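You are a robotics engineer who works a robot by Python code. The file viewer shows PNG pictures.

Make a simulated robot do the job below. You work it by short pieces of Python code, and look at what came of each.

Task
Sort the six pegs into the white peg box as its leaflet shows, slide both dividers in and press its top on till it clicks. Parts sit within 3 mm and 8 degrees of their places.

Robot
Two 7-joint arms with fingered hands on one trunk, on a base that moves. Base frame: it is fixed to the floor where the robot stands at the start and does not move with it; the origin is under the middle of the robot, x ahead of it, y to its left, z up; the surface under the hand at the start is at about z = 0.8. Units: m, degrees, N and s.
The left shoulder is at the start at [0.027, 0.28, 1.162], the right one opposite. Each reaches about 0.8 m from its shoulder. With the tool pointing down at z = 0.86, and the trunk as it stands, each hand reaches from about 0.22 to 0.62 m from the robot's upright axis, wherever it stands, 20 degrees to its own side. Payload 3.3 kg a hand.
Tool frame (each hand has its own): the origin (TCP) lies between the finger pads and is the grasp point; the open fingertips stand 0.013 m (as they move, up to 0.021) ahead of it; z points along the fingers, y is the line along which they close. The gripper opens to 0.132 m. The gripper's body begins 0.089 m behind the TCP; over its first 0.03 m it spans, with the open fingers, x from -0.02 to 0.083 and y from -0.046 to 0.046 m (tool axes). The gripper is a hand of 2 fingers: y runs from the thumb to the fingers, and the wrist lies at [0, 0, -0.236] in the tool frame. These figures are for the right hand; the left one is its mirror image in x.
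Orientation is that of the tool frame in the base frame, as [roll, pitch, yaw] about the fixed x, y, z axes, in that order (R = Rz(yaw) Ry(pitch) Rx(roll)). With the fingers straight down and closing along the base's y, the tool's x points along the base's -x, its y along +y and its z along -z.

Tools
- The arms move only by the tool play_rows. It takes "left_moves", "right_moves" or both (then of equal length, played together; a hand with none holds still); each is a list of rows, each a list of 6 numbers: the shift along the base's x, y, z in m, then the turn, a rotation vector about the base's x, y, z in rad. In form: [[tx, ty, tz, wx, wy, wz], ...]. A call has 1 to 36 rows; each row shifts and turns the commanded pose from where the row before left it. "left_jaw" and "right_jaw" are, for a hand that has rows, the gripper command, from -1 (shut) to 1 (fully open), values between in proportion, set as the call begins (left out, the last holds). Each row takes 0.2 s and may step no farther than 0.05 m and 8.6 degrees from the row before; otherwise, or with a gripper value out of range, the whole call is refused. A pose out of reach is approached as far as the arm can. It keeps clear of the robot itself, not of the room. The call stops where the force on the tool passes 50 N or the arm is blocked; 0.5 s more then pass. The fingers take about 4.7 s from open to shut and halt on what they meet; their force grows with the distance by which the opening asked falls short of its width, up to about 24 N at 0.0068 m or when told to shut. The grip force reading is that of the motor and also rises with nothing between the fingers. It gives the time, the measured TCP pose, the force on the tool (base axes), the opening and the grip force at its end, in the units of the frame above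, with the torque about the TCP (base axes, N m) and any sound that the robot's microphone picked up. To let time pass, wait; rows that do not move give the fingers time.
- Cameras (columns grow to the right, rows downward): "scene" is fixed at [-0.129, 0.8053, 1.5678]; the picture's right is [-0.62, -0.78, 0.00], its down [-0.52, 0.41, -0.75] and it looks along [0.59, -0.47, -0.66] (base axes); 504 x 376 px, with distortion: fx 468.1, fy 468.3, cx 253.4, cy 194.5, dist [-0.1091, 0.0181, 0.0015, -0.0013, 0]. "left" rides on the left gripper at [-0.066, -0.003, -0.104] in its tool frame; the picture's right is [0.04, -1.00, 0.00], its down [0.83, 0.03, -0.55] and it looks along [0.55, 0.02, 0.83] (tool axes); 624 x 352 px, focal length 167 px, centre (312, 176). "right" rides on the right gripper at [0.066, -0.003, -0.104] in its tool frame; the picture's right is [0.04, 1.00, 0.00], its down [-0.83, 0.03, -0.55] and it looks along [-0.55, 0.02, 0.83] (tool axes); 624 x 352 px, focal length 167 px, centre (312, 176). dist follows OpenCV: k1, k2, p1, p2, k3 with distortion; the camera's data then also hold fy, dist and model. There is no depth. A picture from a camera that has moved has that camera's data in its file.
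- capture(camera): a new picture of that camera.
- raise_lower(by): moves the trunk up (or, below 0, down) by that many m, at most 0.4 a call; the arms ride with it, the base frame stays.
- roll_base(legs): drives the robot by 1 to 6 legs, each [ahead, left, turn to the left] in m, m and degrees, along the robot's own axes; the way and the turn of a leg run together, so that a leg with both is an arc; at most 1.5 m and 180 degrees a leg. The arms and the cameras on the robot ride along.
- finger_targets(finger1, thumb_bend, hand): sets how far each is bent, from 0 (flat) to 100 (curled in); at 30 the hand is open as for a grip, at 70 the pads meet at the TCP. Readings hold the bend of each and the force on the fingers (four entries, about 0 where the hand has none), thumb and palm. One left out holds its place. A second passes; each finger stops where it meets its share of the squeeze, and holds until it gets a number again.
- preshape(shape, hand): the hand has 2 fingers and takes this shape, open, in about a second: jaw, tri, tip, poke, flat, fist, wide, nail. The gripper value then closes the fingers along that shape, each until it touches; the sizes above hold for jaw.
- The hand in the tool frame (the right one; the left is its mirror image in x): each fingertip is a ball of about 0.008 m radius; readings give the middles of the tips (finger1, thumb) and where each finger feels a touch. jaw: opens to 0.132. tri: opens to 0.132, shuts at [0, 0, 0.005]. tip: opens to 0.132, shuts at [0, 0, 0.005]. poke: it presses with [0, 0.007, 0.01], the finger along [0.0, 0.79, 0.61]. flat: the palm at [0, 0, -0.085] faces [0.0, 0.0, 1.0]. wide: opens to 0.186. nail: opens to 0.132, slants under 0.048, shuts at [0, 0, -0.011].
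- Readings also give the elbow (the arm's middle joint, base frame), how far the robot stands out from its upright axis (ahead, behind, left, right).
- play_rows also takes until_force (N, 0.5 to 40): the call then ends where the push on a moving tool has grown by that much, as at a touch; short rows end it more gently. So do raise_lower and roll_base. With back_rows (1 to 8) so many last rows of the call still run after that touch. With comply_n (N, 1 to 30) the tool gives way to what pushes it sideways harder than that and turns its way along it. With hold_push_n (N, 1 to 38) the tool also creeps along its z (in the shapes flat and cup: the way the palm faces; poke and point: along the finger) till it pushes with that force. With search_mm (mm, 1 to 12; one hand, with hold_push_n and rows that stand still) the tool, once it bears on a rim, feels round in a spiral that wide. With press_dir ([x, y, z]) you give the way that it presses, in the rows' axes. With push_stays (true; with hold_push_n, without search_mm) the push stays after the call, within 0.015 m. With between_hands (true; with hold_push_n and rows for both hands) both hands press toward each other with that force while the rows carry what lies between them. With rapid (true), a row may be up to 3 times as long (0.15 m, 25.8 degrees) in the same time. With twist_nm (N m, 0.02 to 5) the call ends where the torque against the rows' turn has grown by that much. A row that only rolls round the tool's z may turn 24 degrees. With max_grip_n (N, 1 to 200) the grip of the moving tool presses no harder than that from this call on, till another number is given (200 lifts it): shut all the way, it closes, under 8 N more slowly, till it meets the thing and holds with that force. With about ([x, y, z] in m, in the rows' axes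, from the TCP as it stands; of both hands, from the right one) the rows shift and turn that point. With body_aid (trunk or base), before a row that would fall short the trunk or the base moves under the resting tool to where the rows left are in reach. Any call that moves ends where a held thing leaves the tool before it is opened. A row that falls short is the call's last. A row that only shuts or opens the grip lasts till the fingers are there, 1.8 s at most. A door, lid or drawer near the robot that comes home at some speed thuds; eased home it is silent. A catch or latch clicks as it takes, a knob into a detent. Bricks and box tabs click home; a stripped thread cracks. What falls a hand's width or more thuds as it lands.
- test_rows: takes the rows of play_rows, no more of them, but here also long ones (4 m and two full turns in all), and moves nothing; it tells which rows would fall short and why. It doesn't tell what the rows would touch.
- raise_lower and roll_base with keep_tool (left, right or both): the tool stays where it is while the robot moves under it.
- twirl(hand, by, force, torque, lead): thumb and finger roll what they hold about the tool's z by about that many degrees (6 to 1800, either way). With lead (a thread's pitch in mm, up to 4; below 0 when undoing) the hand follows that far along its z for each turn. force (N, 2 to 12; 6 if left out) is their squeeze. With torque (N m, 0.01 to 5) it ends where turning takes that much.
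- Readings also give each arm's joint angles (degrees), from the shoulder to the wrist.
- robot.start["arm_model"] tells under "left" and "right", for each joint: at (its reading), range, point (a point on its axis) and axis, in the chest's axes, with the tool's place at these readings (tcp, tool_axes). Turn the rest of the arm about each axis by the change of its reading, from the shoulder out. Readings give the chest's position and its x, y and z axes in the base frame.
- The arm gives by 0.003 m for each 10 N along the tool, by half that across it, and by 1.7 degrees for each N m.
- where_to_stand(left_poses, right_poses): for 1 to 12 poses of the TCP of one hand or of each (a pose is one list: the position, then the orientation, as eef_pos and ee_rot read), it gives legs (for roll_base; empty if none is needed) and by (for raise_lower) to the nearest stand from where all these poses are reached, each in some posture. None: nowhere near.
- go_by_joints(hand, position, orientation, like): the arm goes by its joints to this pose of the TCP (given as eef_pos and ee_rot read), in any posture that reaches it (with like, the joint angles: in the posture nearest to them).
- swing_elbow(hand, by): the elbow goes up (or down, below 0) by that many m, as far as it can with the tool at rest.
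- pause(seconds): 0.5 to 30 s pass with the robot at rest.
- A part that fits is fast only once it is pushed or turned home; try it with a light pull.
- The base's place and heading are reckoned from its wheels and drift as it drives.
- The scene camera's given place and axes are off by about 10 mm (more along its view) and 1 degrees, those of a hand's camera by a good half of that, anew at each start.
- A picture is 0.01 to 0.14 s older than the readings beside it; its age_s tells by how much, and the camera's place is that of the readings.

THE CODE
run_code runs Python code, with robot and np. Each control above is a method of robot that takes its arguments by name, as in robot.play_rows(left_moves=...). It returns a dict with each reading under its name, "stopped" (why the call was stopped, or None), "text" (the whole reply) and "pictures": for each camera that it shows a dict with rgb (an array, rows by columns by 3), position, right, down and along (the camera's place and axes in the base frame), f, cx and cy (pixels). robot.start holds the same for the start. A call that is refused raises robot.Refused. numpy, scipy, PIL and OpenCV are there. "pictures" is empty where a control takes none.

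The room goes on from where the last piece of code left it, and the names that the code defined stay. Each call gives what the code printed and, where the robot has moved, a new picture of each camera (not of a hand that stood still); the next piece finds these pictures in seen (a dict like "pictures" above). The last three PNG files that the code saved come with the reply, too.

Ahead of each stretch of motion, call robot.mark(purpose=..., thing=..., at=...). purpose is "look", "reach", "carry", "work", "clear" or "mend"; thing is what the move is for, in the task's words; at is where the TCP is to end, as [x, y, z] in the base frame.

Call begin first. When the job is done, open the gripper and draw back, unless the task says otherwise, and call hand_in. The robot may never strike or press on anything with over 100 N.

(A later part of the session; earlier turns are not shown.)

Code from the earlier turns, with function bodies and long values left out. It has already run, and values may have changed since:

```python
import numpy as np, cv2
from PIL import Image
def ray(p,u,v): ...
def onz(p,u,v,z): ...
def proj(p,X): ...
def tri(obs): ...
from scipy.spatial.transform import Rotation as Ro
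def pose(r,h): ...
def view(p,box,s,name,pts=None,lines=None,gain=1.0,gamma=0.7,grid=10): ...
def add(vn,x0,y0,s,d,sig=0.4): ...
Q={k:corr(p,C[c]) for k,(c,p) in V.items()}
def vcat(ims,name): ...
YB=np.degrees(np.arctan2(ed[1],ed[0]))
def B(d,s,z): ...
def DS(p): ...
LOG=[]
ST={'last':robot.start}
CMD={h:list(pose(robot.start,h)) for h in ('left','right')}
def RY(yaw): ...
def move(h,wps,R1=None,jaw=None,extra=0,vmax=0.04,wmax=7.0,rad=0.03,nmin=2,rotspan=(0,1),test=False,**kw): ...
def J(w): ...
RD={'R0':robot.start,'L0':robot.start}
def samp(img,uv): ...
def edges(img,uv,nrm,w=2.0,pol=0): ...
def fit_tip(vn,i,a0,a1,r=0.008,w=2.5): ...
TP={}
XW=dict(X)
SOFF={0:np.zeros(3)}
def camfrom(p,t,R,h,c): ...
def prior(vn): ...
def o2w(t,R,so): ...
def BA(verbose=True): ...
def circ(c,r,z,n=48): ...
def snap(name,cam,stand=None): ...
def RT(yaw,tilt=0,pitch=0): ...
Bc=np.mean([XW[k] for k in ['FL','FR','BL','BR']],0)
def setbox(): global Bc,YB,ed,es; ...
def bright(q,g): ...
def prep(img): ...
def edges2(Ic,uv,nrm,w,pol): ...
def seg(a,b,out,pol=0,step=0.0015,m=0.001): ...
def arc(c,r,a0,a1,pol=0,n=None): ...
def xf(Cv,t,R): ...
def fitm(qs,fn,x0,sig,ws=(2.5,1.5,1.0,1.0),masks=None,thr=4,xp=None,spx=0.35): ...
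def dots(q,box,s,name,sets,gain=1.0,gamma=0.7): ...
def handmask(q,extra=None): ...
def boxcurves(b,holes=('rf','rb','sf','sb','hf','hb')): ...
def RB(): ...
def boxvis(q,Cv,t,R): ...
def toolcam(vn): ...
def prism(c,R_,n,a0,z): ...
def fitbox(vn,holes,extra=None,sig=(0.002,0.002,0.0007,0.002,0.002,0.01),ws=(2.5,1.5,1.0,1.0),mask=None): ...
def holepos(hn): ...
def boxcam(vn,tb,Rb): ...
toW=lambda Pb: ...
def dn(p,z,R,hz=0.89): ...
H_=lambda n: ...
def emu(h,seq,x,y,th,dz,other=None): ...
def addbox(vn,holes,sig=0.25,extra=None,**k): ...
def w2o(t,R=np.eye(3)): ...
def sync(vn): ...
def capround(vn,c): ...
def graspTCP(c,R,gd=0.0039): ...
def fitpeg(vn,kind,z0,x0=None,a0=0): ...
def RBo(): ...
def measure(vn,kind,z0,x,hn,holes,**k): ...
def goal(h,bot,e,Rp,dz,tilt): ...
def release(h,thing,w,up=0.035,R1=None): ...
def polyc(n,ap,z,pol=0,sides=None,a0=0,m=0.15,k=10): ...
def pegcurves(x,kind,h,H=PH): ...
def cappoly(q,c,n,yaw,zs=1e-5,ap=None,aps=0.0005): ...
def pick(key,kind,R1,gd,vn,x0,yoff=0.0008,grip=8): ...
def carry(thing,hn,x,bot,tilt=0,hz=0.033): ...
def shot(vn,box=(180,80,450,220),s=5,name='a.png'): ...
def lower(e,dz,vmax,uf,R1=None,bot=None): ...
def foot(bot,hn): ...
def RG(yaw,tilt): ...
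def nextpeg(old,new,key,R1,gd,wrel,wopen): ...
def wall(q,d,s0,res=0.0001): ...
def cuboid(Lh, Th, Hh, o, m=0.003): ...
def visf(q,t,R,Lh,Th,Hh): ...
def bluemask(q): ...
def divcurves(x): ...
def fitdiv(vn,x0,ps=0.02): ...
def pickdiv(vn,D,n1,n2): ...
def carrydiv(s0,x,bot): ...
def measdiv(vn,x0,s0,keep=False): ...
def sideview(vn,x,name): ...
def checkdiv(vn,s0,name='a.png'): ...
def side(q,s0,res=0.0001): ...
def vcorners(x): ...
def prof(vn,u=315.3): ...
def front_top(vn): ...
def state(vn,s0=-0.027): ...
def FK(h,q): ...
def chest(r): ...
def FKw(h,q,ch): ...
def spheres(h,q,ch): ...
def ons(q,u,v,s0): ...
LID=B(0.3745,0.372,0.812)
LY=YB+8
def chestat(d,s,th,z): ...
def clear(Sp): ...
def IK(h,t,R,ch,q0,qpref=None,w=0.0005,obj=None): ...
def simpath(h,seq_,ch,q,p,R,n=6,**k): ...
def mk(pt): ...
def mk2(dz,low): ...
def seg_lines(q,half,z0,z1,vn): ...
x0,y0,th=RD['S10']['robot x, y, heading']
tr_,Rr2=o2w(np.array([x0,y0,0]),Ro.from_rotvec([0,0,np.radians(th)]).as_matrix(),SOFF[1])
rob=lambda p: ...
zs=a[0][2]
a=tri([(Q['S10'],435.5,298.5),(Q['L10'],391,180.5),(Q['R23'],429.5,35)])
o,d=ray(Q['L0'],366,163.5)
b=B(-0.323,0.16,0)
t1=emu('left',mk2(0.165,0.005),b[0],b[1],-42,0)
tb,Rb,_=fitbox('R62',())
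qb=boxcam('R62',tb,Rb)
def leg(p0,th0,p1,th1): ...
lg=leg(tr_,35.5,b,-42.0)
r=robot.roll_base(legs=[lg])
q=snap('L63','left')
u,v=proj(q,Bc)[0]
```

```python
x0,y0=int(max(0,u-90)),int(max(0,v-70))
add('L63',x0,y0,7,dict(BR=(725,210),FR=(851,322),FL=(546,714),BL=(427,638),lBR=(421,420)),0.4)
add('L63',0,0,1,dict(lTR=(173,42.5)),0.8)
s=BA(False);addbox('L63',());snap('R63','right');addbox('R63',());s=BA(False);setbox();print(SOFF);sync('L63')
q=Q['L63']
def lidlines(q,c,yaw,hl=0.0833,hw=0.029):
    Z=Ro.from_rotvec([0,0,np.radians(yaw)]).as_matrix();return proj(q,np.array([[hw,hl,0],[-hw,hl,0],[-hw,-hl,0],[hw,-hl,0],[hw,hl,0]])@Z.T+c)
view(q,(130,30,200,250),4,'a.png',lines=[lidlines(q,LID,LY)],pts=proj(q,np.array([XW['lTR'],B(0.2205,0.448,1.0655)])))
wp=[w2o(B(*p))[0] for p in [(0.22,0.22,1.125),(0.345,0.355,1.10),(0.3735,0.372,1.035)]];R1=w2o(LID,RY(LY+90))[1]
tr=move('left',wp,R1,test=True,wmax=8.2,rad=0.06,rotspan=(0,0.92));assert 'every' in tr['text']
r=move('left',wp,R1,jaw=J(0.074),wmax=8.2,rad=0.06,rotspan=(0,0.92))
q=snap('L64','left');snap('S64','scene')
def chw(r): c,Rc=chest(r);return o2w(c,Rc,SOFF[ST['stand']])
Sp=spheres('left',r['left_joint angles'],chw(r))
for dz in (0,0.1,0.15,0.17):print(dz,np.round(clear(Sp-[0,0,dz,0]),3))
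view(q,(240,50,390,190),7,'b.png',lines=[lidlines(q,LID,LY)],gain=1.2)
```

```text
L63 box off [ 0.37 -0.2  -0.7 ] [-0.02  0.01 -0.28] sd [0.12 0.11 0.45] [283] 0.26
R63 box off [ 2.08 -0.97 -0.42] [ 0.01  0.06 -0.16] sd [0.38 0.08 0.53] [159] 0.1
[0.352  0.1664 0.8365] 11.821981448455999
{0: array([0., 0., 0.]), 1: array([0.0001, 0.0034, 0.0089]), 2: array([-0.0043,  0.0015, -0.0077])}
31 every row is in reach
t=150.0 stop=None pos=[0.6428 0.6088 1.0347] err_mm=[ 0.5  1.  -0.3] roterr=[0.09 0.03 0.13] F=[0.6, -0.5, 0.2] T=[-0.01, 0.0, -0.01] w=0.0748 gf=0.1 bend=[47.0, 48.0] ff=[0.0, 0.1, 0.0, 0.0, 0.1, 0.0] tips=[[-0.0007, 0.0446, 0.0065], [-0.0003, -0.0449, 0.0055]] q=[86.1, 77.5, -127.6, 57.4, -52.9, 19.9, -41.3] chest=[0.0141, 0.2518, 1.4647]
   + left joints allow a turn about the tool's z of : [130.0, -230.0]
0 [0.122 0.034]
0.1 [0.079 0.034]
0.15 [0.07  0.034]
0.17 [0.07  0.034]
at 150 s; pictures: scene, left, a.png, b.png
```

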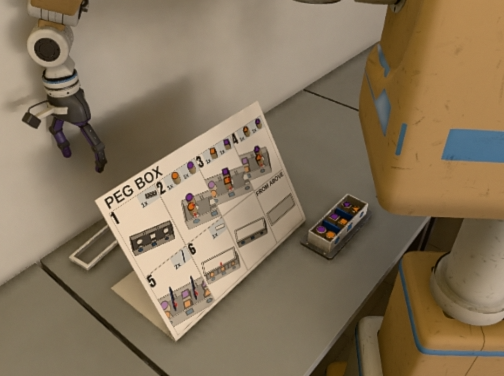

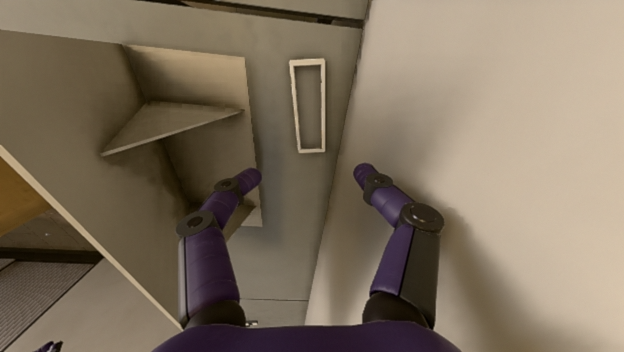

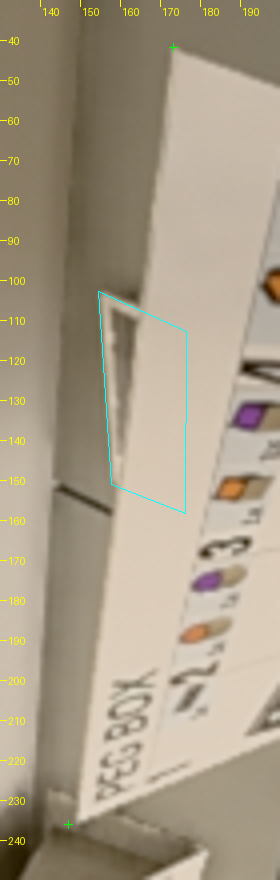

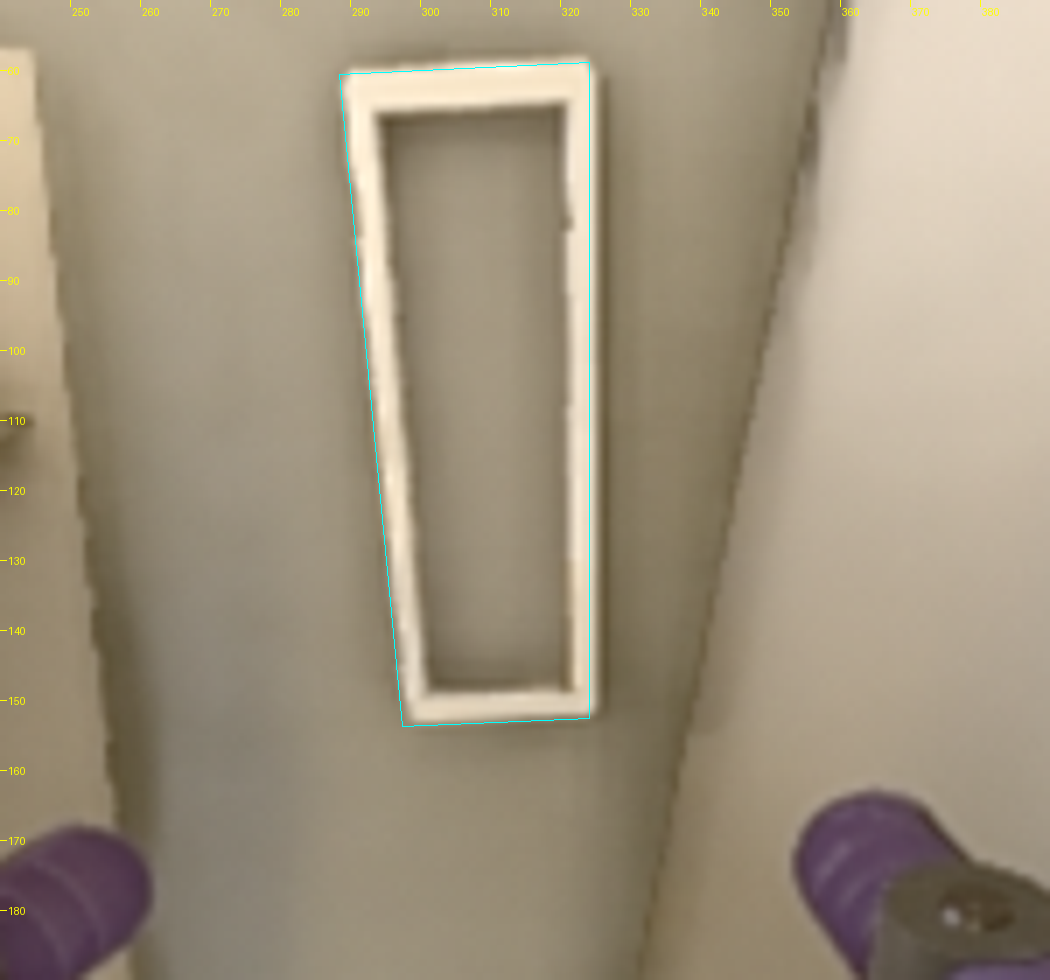

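```python
r=robot.raise_lower(by=-0.165);ST['last']=r;print(r['stopped'],r['left_eef_pos'],r['left_ft_force'],r['right_eef_pos'],r['left_joint angles'],r['chest position'])
for h in ('left','right'):CMD[h]=list(pose(r,h))
q=snap('L65','left');sync('L65')
print('clear',np.round(clear(spheres('left',r['left_joint angles'],chw(r))),3))
LP=np.array([0.0833,0.0292,0.0745,0.0228])
def lidcurves(lp,ends=(1,-1)):
    Cs=[]
    for l,w,pol in ((lp[0],lp[1],-1),(lp[2],lp[3],1)):
        for sg in (1,-1):
            Cs.append(seg([sg*w,-0.07,0],[sg*w,0.07,0],[sg,0,0],pol,0.003))
            if sg in ends:Cs.append(seg([-0.02,sg*l,0],[0.02,sg*l,0],[0,sg,0],pol,0.002))
    return np.vstack(Cs)
def openmask(q):
    m=np.zeros(q['rgb'].shape[:2],np.uint8)
    cv2.fillPoly(m,[np.array([(150,352),(172,210),(245,163),(266,168),(266,190),(240,235),(250,352)]),np.array([(470,352),(448,205),(372,158),(349,163),(349,185),(375,235),(355,352)])],1);m[318:]=1;return m
Zl=lambda a:Ro.from_rotvec([0,0,a]).as_matrix()
fn=lambda x:[xf(lidcurves(x[4:8]),x[:3]+x[8:11],Zl(x[3])),xf(lidcurves(x[4:8]),x[:3],Zl(x[3]))]
xl,sd,inf=fitm([Q['L64'],q],fn,np.r_[LID,np.radians(LY),LP,0,0,0],[0.003,0.003,0.003,0.03,0.0003,0.0005,0.001,0.001,0.001,0.001,0.001],masks=[openmask(q)]*2,ws=(3,2,1.2,1))
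print(DS(xl[:3]),np.degrees(xl[3]),xl[4:]*1000,sd*1000,inf['n'],inf['med'])
dots(q,(240,50,390,210),7,'b.png',[(inf['M'][1],(0,255,255))],gain=1.1)
g,R1=w2o(np.r_[xl[:2],0.8135],RY(np.degrees(xl[3])+90));move('left',[g,g-[0,0,0.004]],R1,test=True)
_,_,p,R=FKw('left',r['left_joint angles'],chw(r));simpath('left',[(p-[0,0,0.06],R)],chw(r),np.array(r['left_joint angles']),p,R);
```

```text
None [0.6432, 0.6096, 0.8724] [0.9, 0.4, 0.0] [0.2159, -0.0251, 0.8716] [57.2, 77.8, -83.6, 51.2, -65.0, 10.4, -52.9] [0.0127, 0.2504, 1.3022]
clear [0.068 0.029]
[0.3756 0.3732 0.8118] 19.953586411749306 [83.1399 29.2445 74.8643 22.7532  0.0564  0.0564 -0.7417] [0.0739 0.2153 0.5145 0.6994 0.2465 0.0959 0.228  0.0819 0.0688 0.085
 0.5406] [264, 262] 0.1138520856051847
3 every row is in reach
[0.3709 0.3757 0.8131] [ 50.  68. -87.  37. -56.  18. -54.] 0.0 [0.059 0.029]
at 153 s; pictures: scene, right, left, b.png
```

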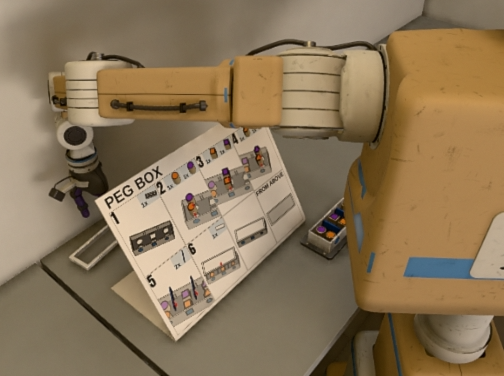

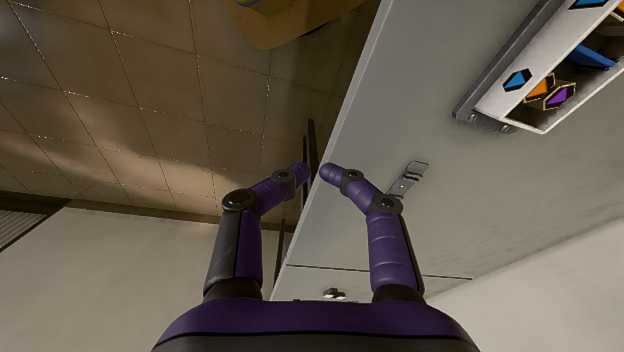

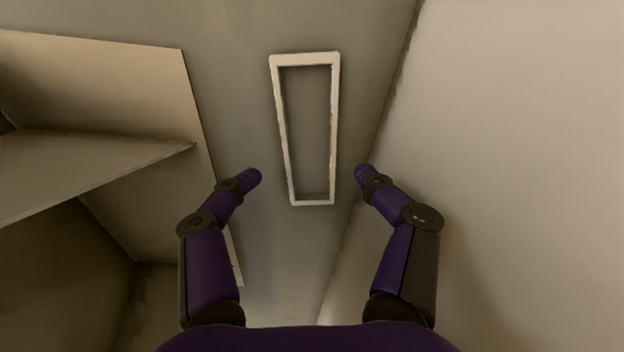

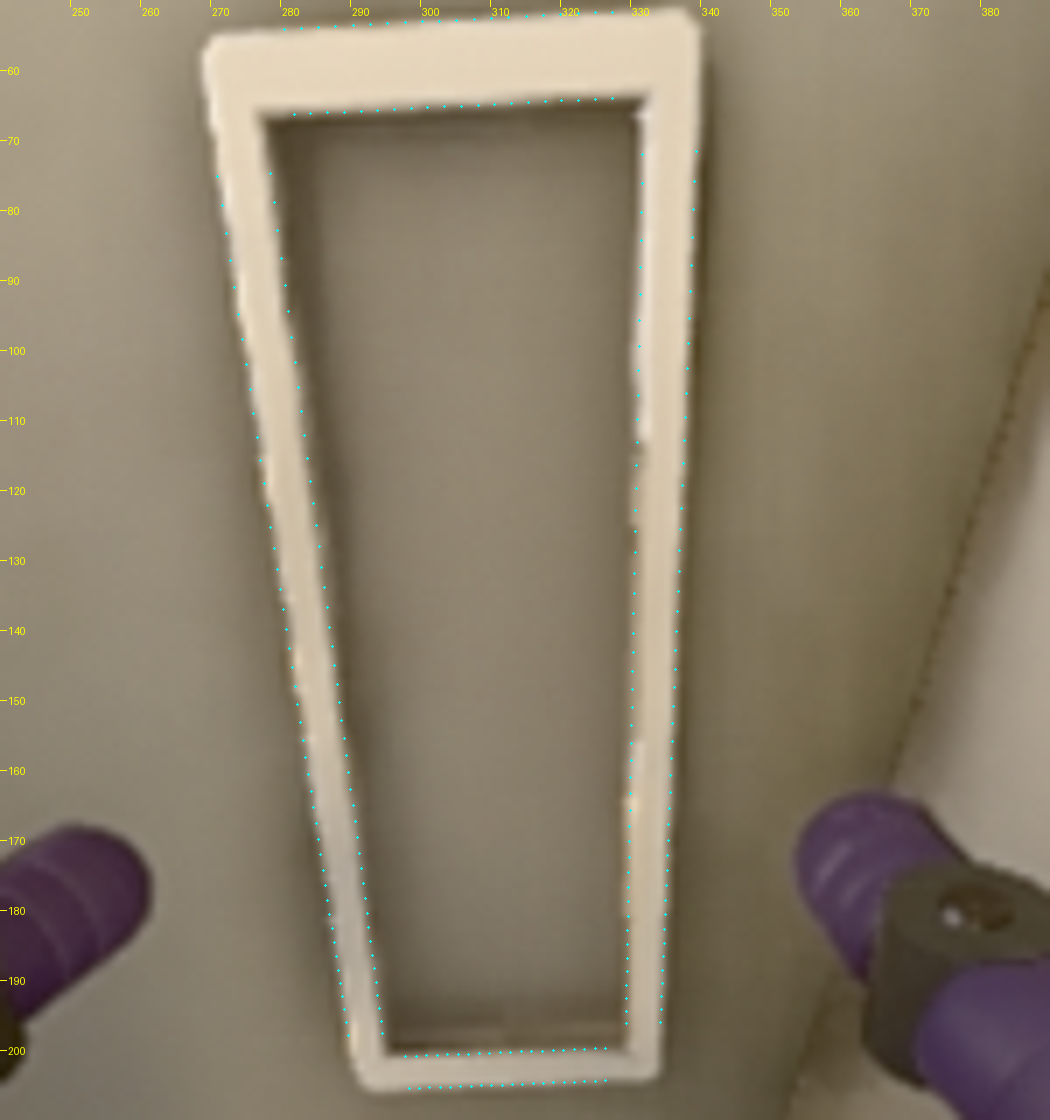

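```python
import inspect
q=Q['L65']
view(q,(0,0,624,352),2,'a.png',grid=50)
s=robot.capture(camera='scene')['pictures']['scene']
Image.fromarray(s['rgb']).resize((1008,752),Image.BICUBIC).save('b.png')
rr=robot.capture(camera='right')['pictures']['right']
Image.fromarray(rr['rgb']).resize((1248,704),Image.BICUBIC).save('c.png')
```

```text
at 153 s; pictures: a.png, b.png, c.png
```

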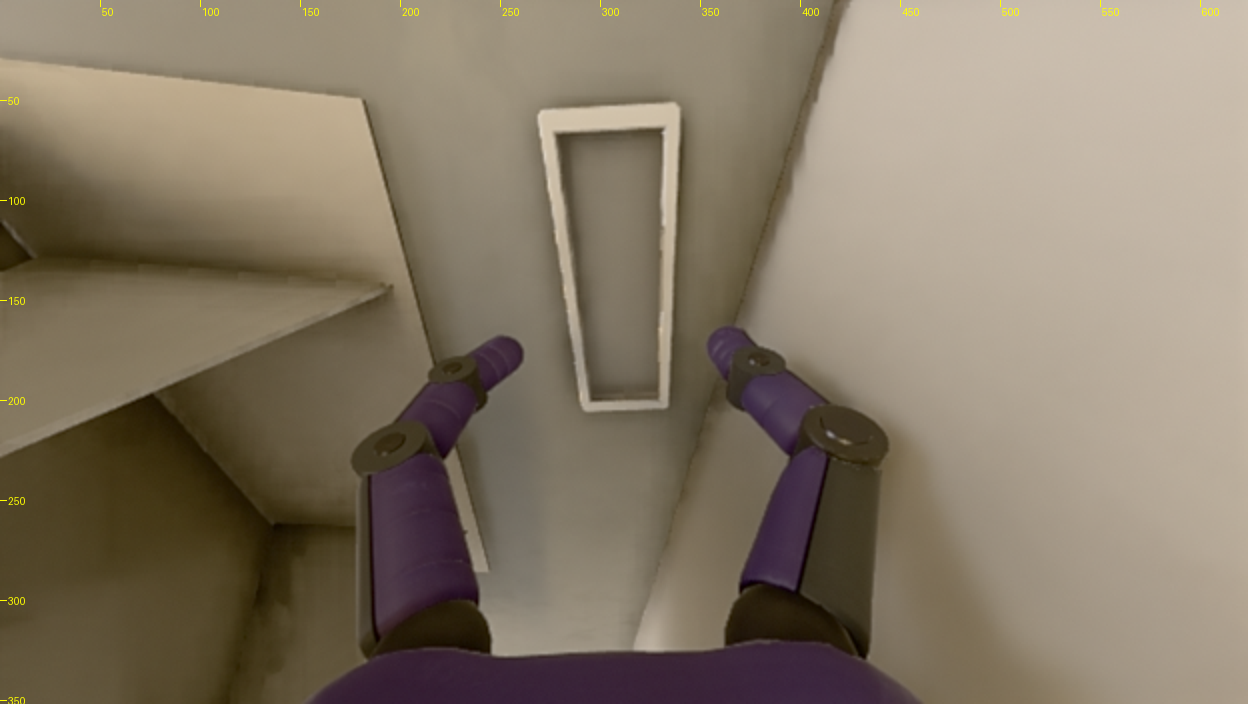

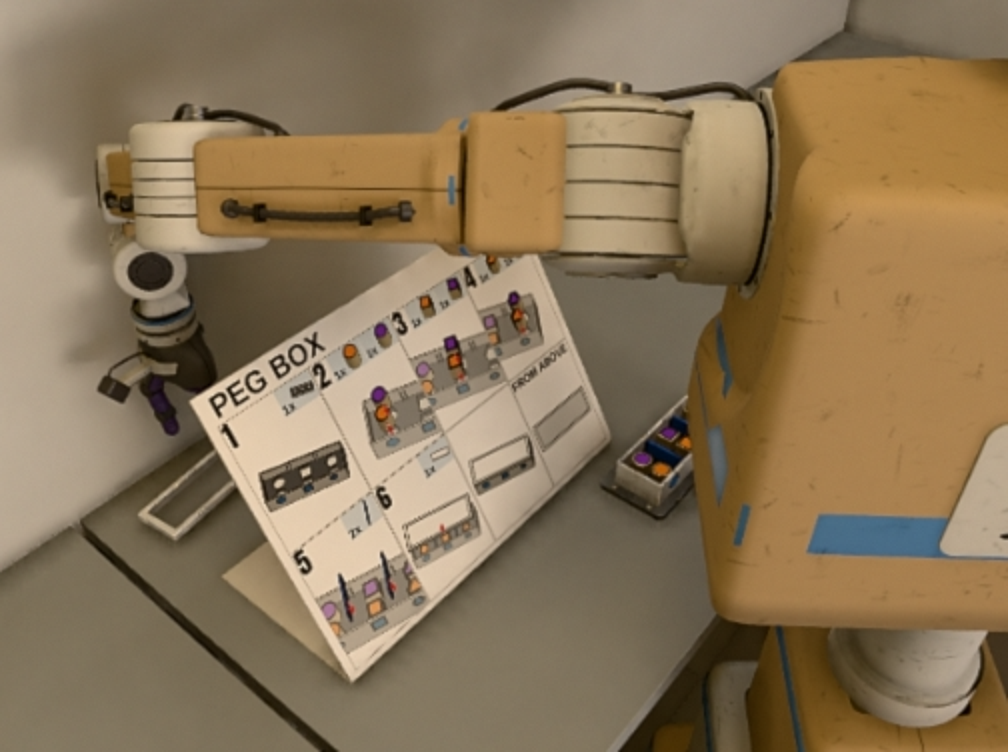

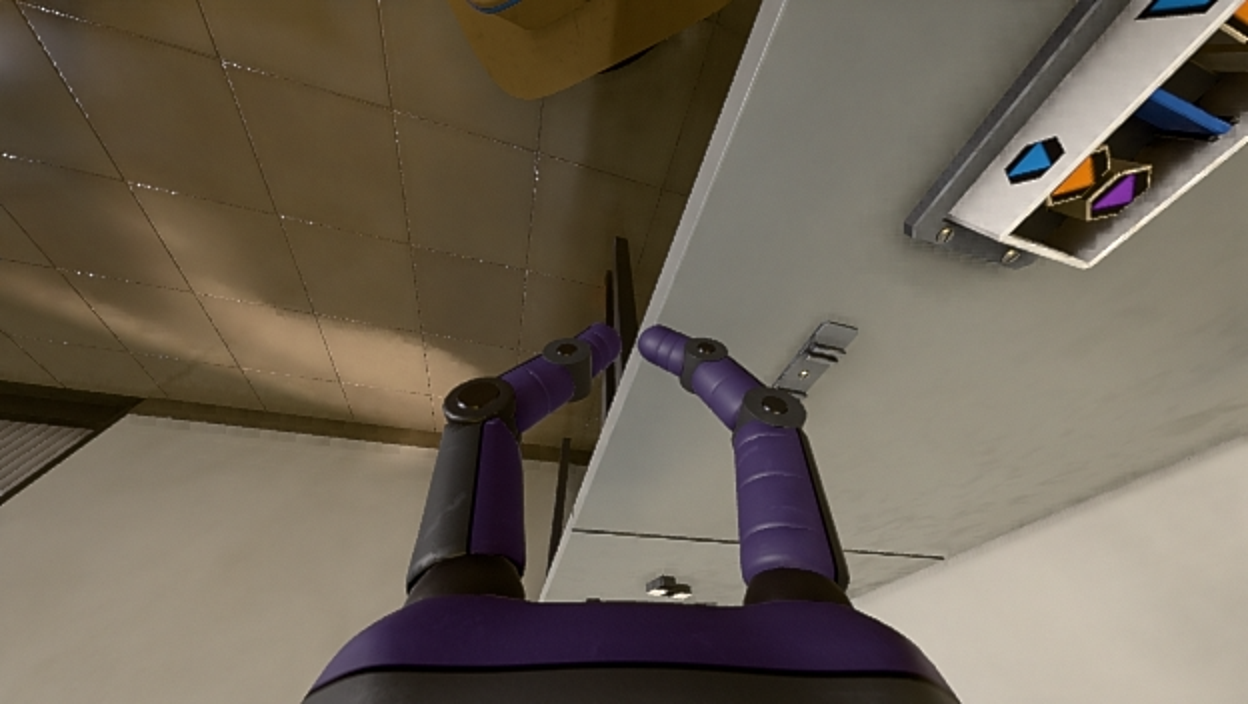

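```python
o=[]
for h,p,R,r in LOG:
    try:o.append((round(r[h+'_grip_width'],4),h,r[h+'_fingertips']))
    except Exception as e: pass
o.sort(key=lambda a:a[0])
last=-1
for a in o:
    if a[0]-last>0.002: print(a);last=a[0]
print(ST['last']['text'])
```

```text
(0.0, 'right', [[0.0004, 0.0071, 0.0043], [0.0, -0.0086, 0.0037]])
(0.0063, 'right', [[-0.0006, 0.0098, 0.005], [0.0, -0.0106, 0.0037]])
(0.0152, 'right', [[-0.0004, 0.0148, 0.0058], [0.0, -0.0156, 0.0036]])
(0.0177, 'right', [[-0.0002, 0.0168, 0.0056], [0.0003, -0.015, 0.0036]])
(0.0199, 'right', [[0.0004, 0.0158, 0.0047], [-0.0001, -0.0175, 0.0038]])
(0.0221, 'right', [[-0.0002, 0.019, 0.0031], [0.0002, -0.0167, 0.0045]])
(0.0242, 'right', [[-0.0003, 0.0203, 0.0047], [0.0002, -0.0213, 0.0043]])
(0.0263, 'right', [[-0.0008, 0.0204, 0.0049], [0.0002, -0.0193, 0.0039]])
(0.0293, 'right', [[0.0001, 0.0216, 0.005], [-0.0001, -0.0232, 0.0045]])
(0.0316, 'left', [[-0.0001, 0.0233, 0.005], [-0.0002, -0.0244, 0.0051]])
(0.0342, 'right', [[-0.0002, 0.0235, 0.0048], [-0.0002, -0.0251, 0.0042]])
(0.0413, 'left', [[-0.0002, 0.029, 0.0036], [0.0008, -0.0288, 0.0051]])
(0.0748, 'left', [[-0.0007, 0.0446, 0.0065], [-0.0003, -0.0449, 0.0055]])
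t: 152.8
left_eef_pos: [0.6432, 0.6096, 0.8724]
left_ee_rot: [-180.0, 0.1, -69.6]
left_ft_force: [0.9, 0.4, 0.0]
left_wrist_torque: [-0.01, -0.01, 0.04]
left_grip_width: 0.0748
left_grip_force: 0.2
left_shape: jaw
left_bend: [47.0, 48.0]
left_finger forces: [0.0, 0.0, 0.0, 0.0, 0.0, 0.0]
left_fingertips: [[-0.0007, 0.0446, 0.0065], [-0.0003, -0.0449, 0.0055]]
left_joint angles: [57.2, 77.8, -83.6, 51.2, -65.0, 10.4, -52.9]
left_elbow: [0.4521, 0.6073, 1.2575]
right_eef_pos: [0.2159, -0.0251, 0.8716]
right_ee_rot: [177.4, 7.2, 115.7]
right_ft_force: [-1.0, -0.3, -0.8]
right_wrist_torque: [0.0, -0.01, 0.01]
right_grip_width: 0.0077
right_grip_force: 0.1
right_shape: jaw
right_bend: [68.0, 67.0]
right_finger forces: [0.0, 0.0, 0.0, 0.1, 0.0, 0.0]
right_fingertips: [[-0.0001, 0.0112, 0.0053], [0.0, -0.0106, 0.0037]]
right_joint angles: [70.6, 3.2, -94.6, 90.0, -84.1, -27.6, 109.3]
right_elbow: [0.053, -0.1431, 1.2052]
trunk travel left (down, up): [-0.584, 0.176]
robot x, y, heading: [0.011, 0.2528, -41.4]
stands out: [0.382, 0.306, 0.758, 0.335]
chest position: [0.0127, 0.2504, 1.3022]
chest axes: [[0.7509, -0.6603, -0.0093], [0.6603, 0.751, -0.0026], [0.0087, -0.0042, 1.0]]
at 153 s; pictures: none, as the robot has not moved
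```

```python
robot.mark(purpose='reach',thing='top of the peg box',at=g.tolist())
r=move('left',[g+[0,0,0.02],g+[0,0,0.0005]],R1,vmax=0.012,rad=0.005,until_force=3.5,extra=0)
q=snap('L66','left')
print(TP['L66'][0])
view(q,(160,0,480,260),4,'a.png',grid=20,lines=[lidlines(q,np.array([xl[0],xl[1],xl[2]]),np.degrees(xl[3]),0.0831,0.0292)])
```

```text
t=156.0 stop=stopped in row 8 (left hand): the force on the tool changed by as much as was asked; the commanded pose now lies on the row's line, as far along as the tool got pos=[0.6439 0.6081 0.814 ] err_mm=[-0.2 -1.4  0. ] roterr=[0.09 0.03 0.  ] F=[0.0, 0.1, -0.4] T=[-0.01, -0.04, -0.01] w=0.075 gf=0.0 bend=[47.0, 48.0] ff=[0.0, 0.0, 0.1, 0.0, 0.0, 0.0] tips=[[-0.0007, 0.0446, 0.0065], [-0.0003, -0.0449, 0.0055]] q=[50.5, 67.7, -86.7, 36.3, -56.9, 17.2, -55.1] chest=[0.013, 0.2505, 1.3022]
   + left joints allow a turn about the tool's z of : [150.0, -250.0]
   + stopped in row 8 (left hand) : the force on the tool changed by as much as was asked; the commanded pose now lies on the row's line, as far along as the tool got
[0.643  0.6076 0.8145]
at 156 s; pictures: scene, left, a.png
```

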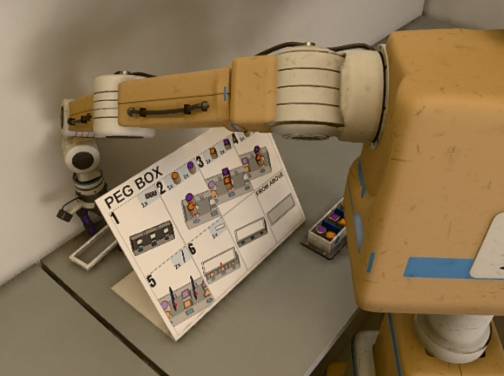

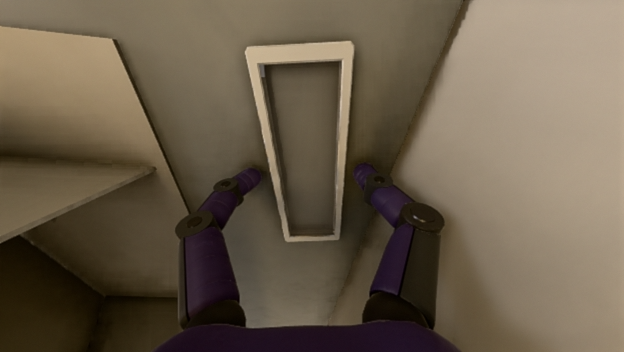

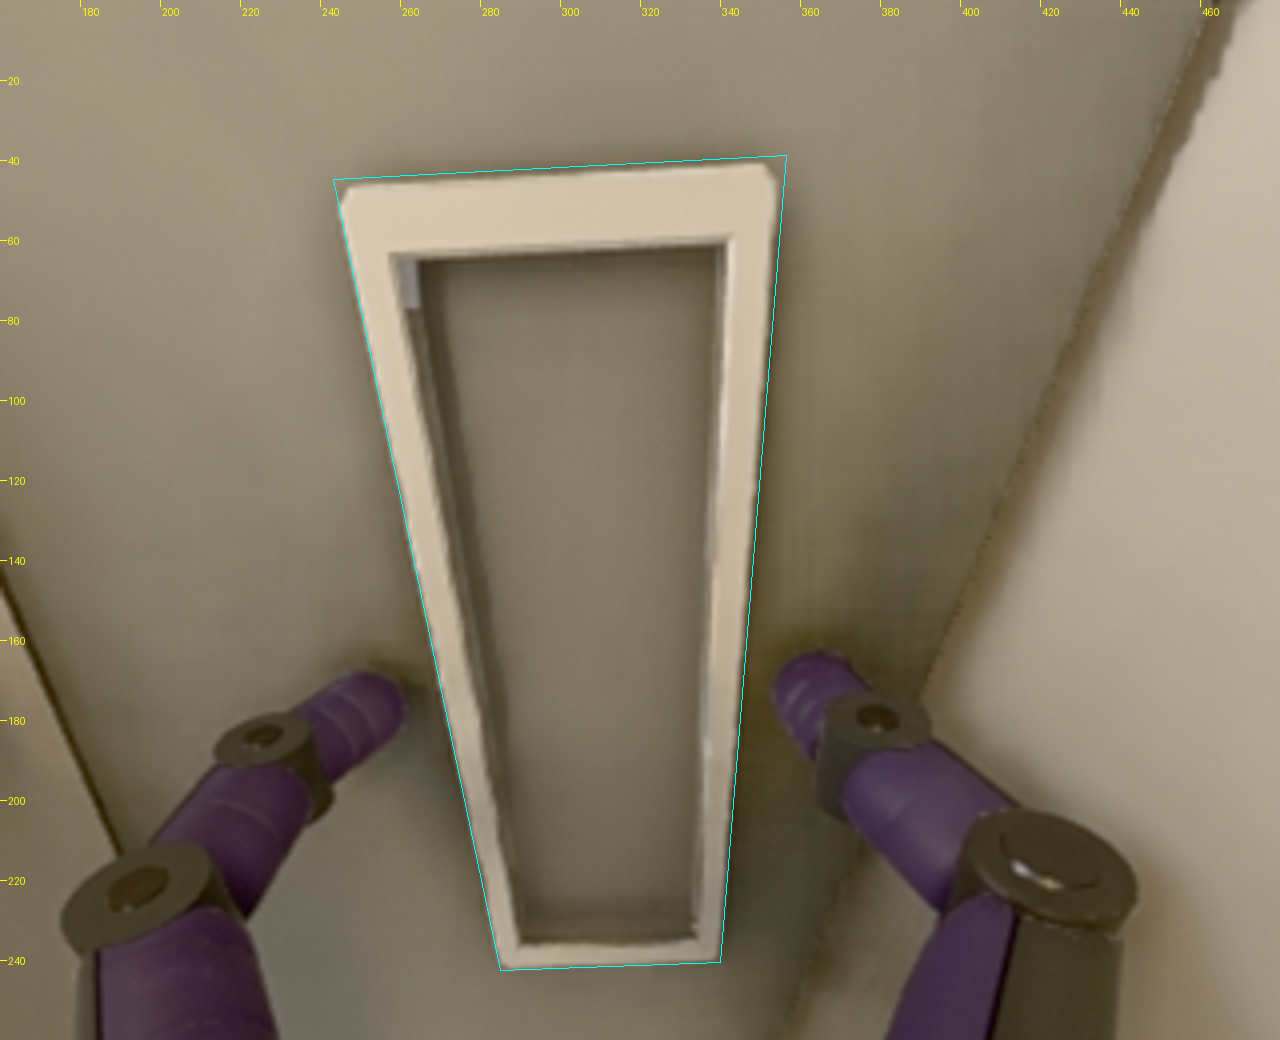

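```python
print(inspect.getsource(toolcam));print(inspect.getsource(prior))
qt=toolcam('L66')
# lid in tool frame: lid x(short) , y(long), z up
t,R=TP['L66'];Rl=Ro.from_rotvec([0,0,xl[3]]).as_matrix()
tl0=R.T@(xl[:3]-t);Rl0=R.T@Rl
print(tl0,Rl0)
Rl0=np.round(Rl0)
fn=lambda x:xf(lidcurves(x[6:10]),x[:3],Rl0@Ro.from_rotvec(x[3:6]).as_matrix())
x,sd,inf=fitm(qt,fn,np.r_[tl0,0,0,0,xl[4:8]],[0.003]*3+[0.02]*3+[0.0001,0.0001,0.0003,0.0003],masks=openmask(qt))
print(x[:3]*1000,np.degrees(x[3:6]),x[6:]*1000,sd*1000,inf['n'],inf['med'])
a=view(q,(235,30,365,110),9,None,grid=10)
b=view(q,(245,170,375,250),9,None,grid=10)
vcat([a,b]).save('a.png')
```

```text
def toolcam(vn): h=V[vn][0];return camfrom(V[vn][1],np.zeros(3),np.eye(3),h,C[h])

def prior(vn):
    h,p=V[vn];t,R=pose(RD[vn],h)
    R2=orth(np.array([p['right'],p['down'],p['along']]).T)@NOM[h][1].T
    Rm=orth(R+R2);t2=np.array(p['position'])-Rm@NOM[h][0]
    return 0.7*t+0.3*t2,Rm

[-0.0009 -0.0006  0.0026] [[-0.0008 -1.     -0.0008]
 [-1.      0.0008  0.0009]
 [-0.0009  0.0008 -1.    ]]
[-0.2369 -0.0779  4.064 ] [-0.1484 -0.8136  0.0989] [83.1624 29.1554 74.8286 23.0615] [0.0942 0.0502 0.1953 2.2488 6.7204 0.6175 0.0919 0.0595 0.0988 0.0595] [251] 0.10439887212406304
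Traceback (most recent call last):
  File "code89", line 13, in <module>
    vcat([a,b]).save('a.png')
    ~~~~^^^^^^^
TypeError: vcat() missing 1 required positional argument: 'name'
at 156 s; pictures: none, as the robot has not moved
```

```python
vcat([a,b],'a.png')
```

```text
at 156 s; pictures: a.png
```

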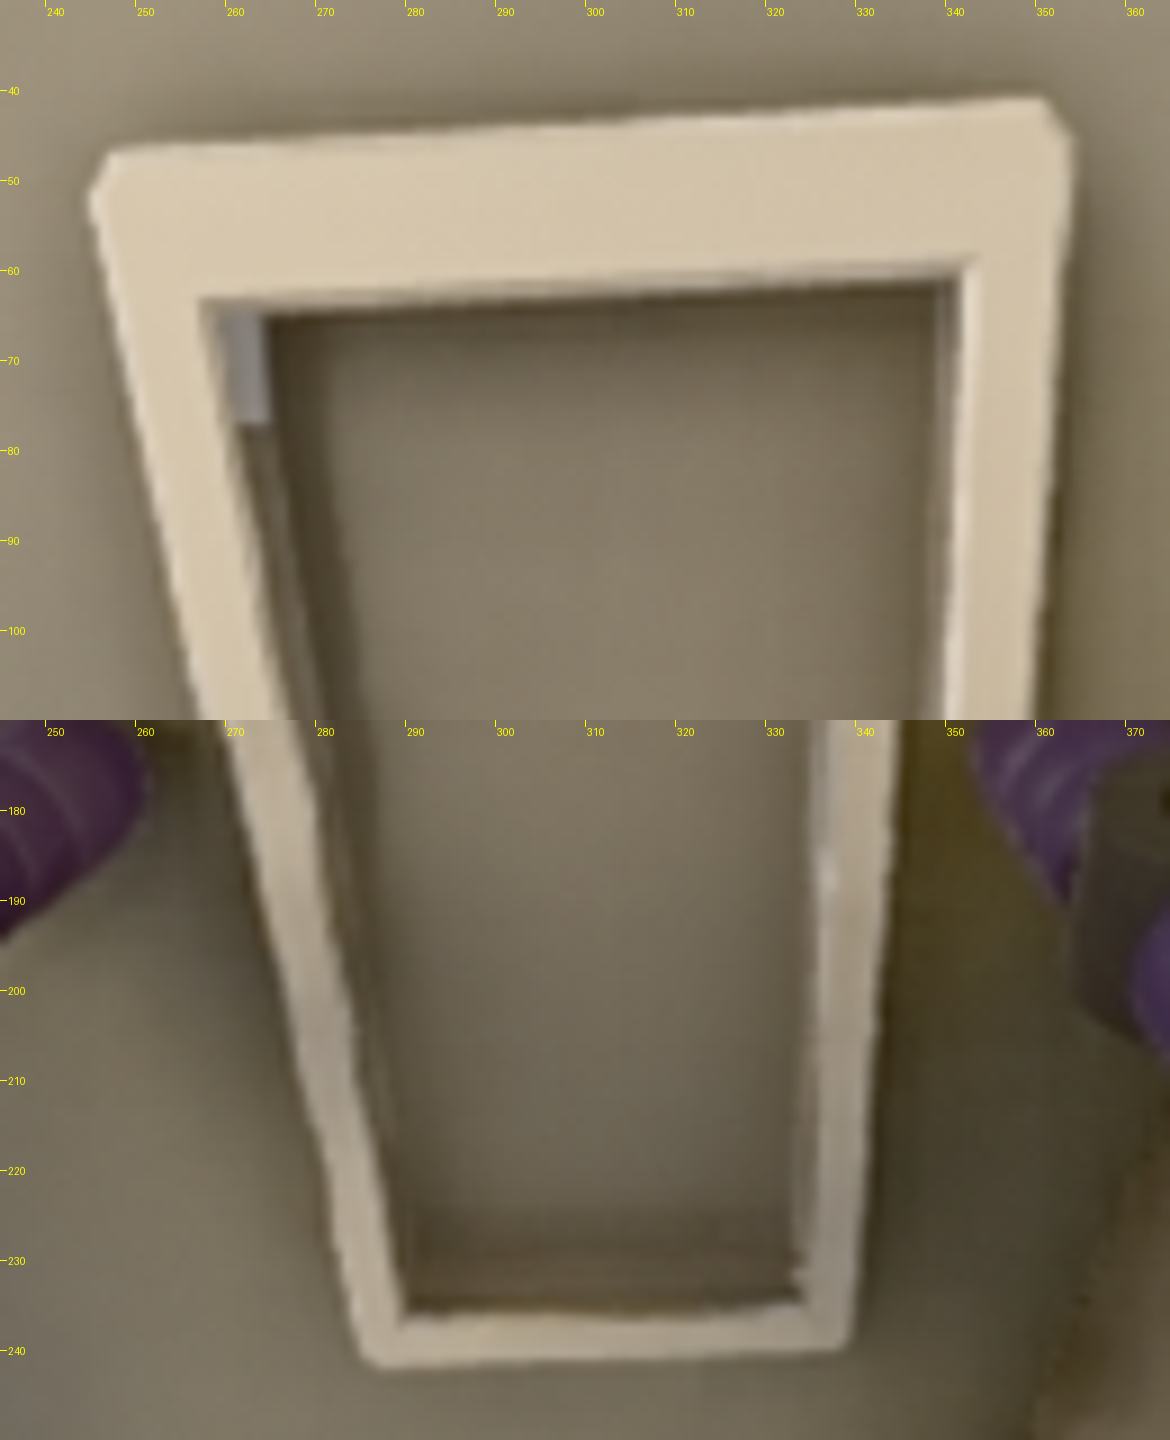

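```python
sync('L66')
r=move('left',[CMD['left'][0]],jaw=-1,nmin=1,max_grip_n=8)
print(r['text'])
q=snap('L67','left')
def gripmask(q):
    m=np.zeros(q['rgb'].shape[:2],np.uint8)
    cv2.fillPoly(m,[np.array([(150,352),(172,210),(250,163),(279,163),(282,192),(245,235),(250,352)]),np.array([(470,352),(448,205),(362,158),(337,158),(335,188),(370,235),(355,352)])],1);m[318:]=1;return m
LP=np.array([0.08315,0.02916,0.07483,0.02306])
def fitlid(vn,x0):
    qt=toolcam(vn)
    fn=lambda x:xf(lidcurves(LP),x[:3],Rl0@Ro.from_rotvec(x[3:6]).as_matrix())
    x,sd,inf=fitm(qt,fn,x0[:6],[0.003]*3+[0.03]*3,masks=gripmask(qt))
    print(vn,'lid in tool',(x[:3]*1000).round(2),np.degrees(x[3:6]).round(2),'sd',(sd[:3]*1000).round(2),np.degrees(sd[3:]).round(2),inf['n'],round(inf['med'],2))
    return x,inf
xh,inf=fitlid('L67',x)
view(q,(200,20,420,260),5,'a.png',grid=20,pts=inf['M'][0][::4])
```

```text
t=158.2 stop=None pos=[0.6433 0.608  0.815 ] err_mm=[-0.5 -0.4  0.5] roterr=[ 0.07 -0.03  0.05] F=[0.0, -0.7, -1.0] T=[-0.03, 0.02, 0.01] w=0.0536 gf=8.1 bend=[53.0, 54.0] ff=[7.2, 0.1, 0.0, 0.1, 7.2, 0.0] tips=[[0.0, 0.0361, 0.0048], [-0.0004, -0.0344, 0.0035]] q=[50.1, 68.2, -86.1, 37.4, -56.7, 16.7, -54.7] chest=[0.0129, 0.2504, 1.3022]
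   + left_mean force : [-0.25, 0.13, 0.22]
   + left_touch : [[-0.0002, 0.0304, 0.0055], [0.0002, -0.0283, 0.0038]]
   + right_mean force : [-0.13, 0.13, -0.04]
   + left joints allow a turn about the tool's z of : [150.0, -250.0]
t: 158.2
left_eef_pos: [0.6433, 0.608, 0.815]
left_ee_rot: [-180.0, 0.1, -69.6]
left_ft_force: [0.0, -0.7, -1.0]
left_mean force: [-0.25, 0.13, 0.22]
left_wrist_torque: [-0.03, 0.02, 0.01]
left_grip_width: 0.0536
left_grip_force: 8.1
left_shape: jaw
left_bend: [53.0, 54.0]
left_finger forces: [7.2, 0.1, 0.0, 0.1, 7.2, 0.0]
left_fingertips: [[0.0, 0.0361, 0.0048], [-0.0004, -0.0344, 0.0035]]
left_touch: [[-0.0002, 0.0304, 0.0055], [0.0002, -0.0283, 0.0038]]
left_joint angles: [50.1, 68.2, -86.1, 37.4, -56.7, 16.7, -54.7]
left_elbow: [0.46, 0.5745, 1.217]
right_eef_pos: [0.2154, -0.0244, 0.8709]
right_ee_rot: [177.5, 7.2, 115.7]
right_ft_force: [0.5, -0.4, 0.4]
right_mean force: [-0.13, 0.13, -0.04]
right_wrist_torque: [-0.02, 0.03, 0.03]
right_grip_width: 0.0077
right_grip_force: 0.0
right_shape: jaw
right_bend: [68.0, 67.0]
right_finger forces: [0.0, 0.0, 0.0, 0.0, 0.0, 0.0]
right_fingertips: [[-0.0001, 0.0112, 0.0053], [0.0, -0.0106, 0.0037]]
right_joint angles: [70.5, 3.1, -94.6, 89.9, -84.1, -27.6, 109.3]
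right_elbow: [0.053, -0.1431, 1.2052]
left joints allow a turn about the tool's z of: [150.0, -250.0]
trunk travel left (down, up): [-0.584, 0.177]
robot x, y, heading: [0.011, 0.2528, -41.4]
stands out: [0.382, 0.306, 0.754, 0.335]
chest position: [0.0129, 0.2504, 1.3022]
chest axes: [[0.7509, -0.6603, -0.0095], [0.6603, 0.751, -0.0027], [0.0089, -0.0042, 1.0]]
L67 lid in tool [-0.5   1.8   3.42] [-0.38 -1.26 -0.04] sd [0.03 0.05 0.1 ] [0.08 0.38 0.04] [212] 0.14
at 158 s; pictures: scene, left, a.png
```

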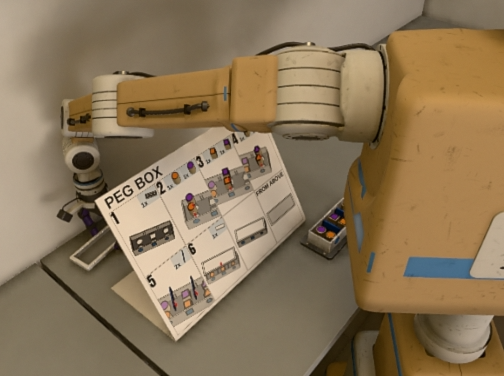

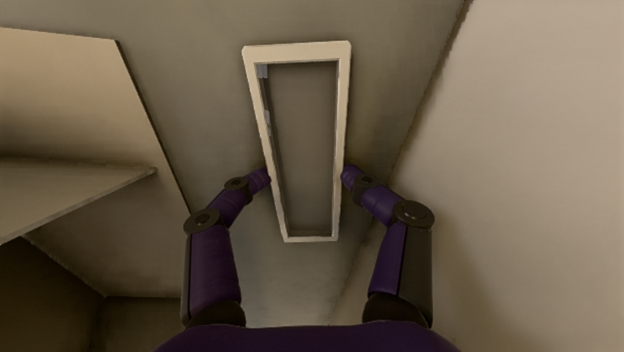

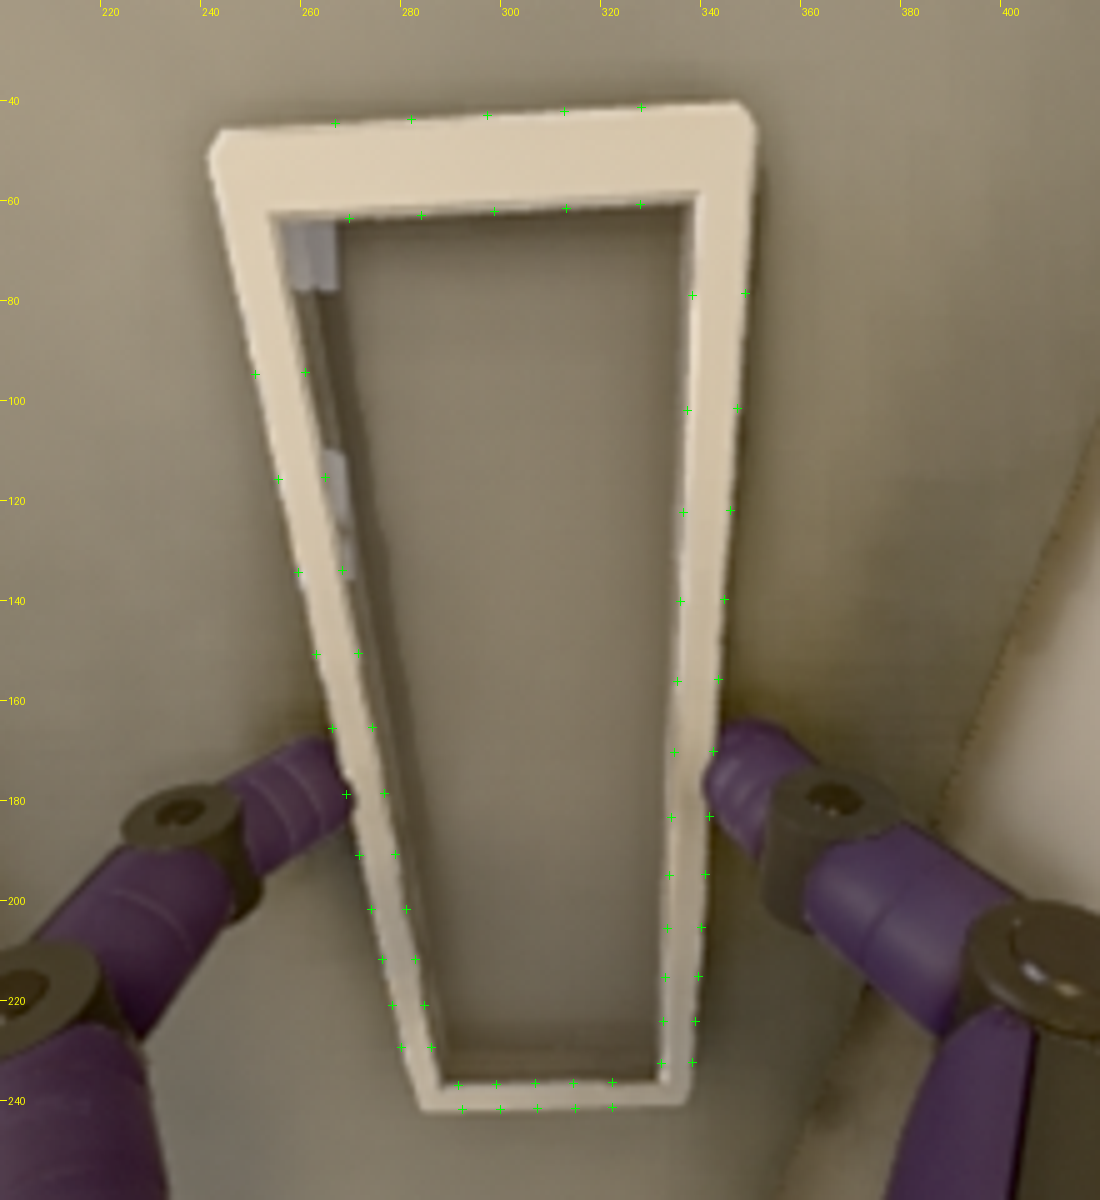

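```python
gB,RBx=w2o(B(0,0,0.845),RY(YB+90))
robot.mark(purpose='carry',thing='top of the peg box',at=gB.tolist())
p0=CMD['left'][0].copy()
gl,_=w2o(B(0.372,0.372,0.862))
print(p0,gl)
r=move('left',[p0+[0,0,0.02],gl],vmax=0.012,rad=0.01)
q=snap('L68','left')
xh,inf=fitlid('L68',xh)
view(q,(200,20,420,260),5,'a.png',grid=20,pts=inf['M'][0][::4])
```

```text
[0.6438 0.6084 0.8145] [0.6408 0.6075 0.862 ]
t=159.9 stop=None pos=[0.6411 0.6066 0.8633] err_mm=[ 0.3 -0.9  1.3] roterr=[ 0.07 -0.03  0.05] F=[0.2, 0.9, 0.1] T=[0.04, -0.01, 0.02] w=0.0536 gf=7.7 bend=[53.0, 54.0] ff=[7.3, 0.1, 0.0, 0.1, 7.2, 0.0] tips=[[0.0, 0.0361, 0.0048], [-0.0004, -0.0344, 0.0035]] q=[54.7, 77.7, -82.2, 52.3, -63.5, 10.2, -51.8] chest=[0.0129, 0.2504, 1.3022]
   + left_touch : [[0.0004, 0.03, 0.0046], [0.0001, -0.0278, 0.0038]]
   + left joints allow a turn about the tool's z of : [130.0, -240.0]
L68 lid in tool [-0.54  1.8   3.53] [-0.44 -1.21 -0.06] sd [0.03 0.06 0.1 ] [0.08 0.41 0.04] [190] 0.19
at 160 s; pictures: scene, left, a.png
```

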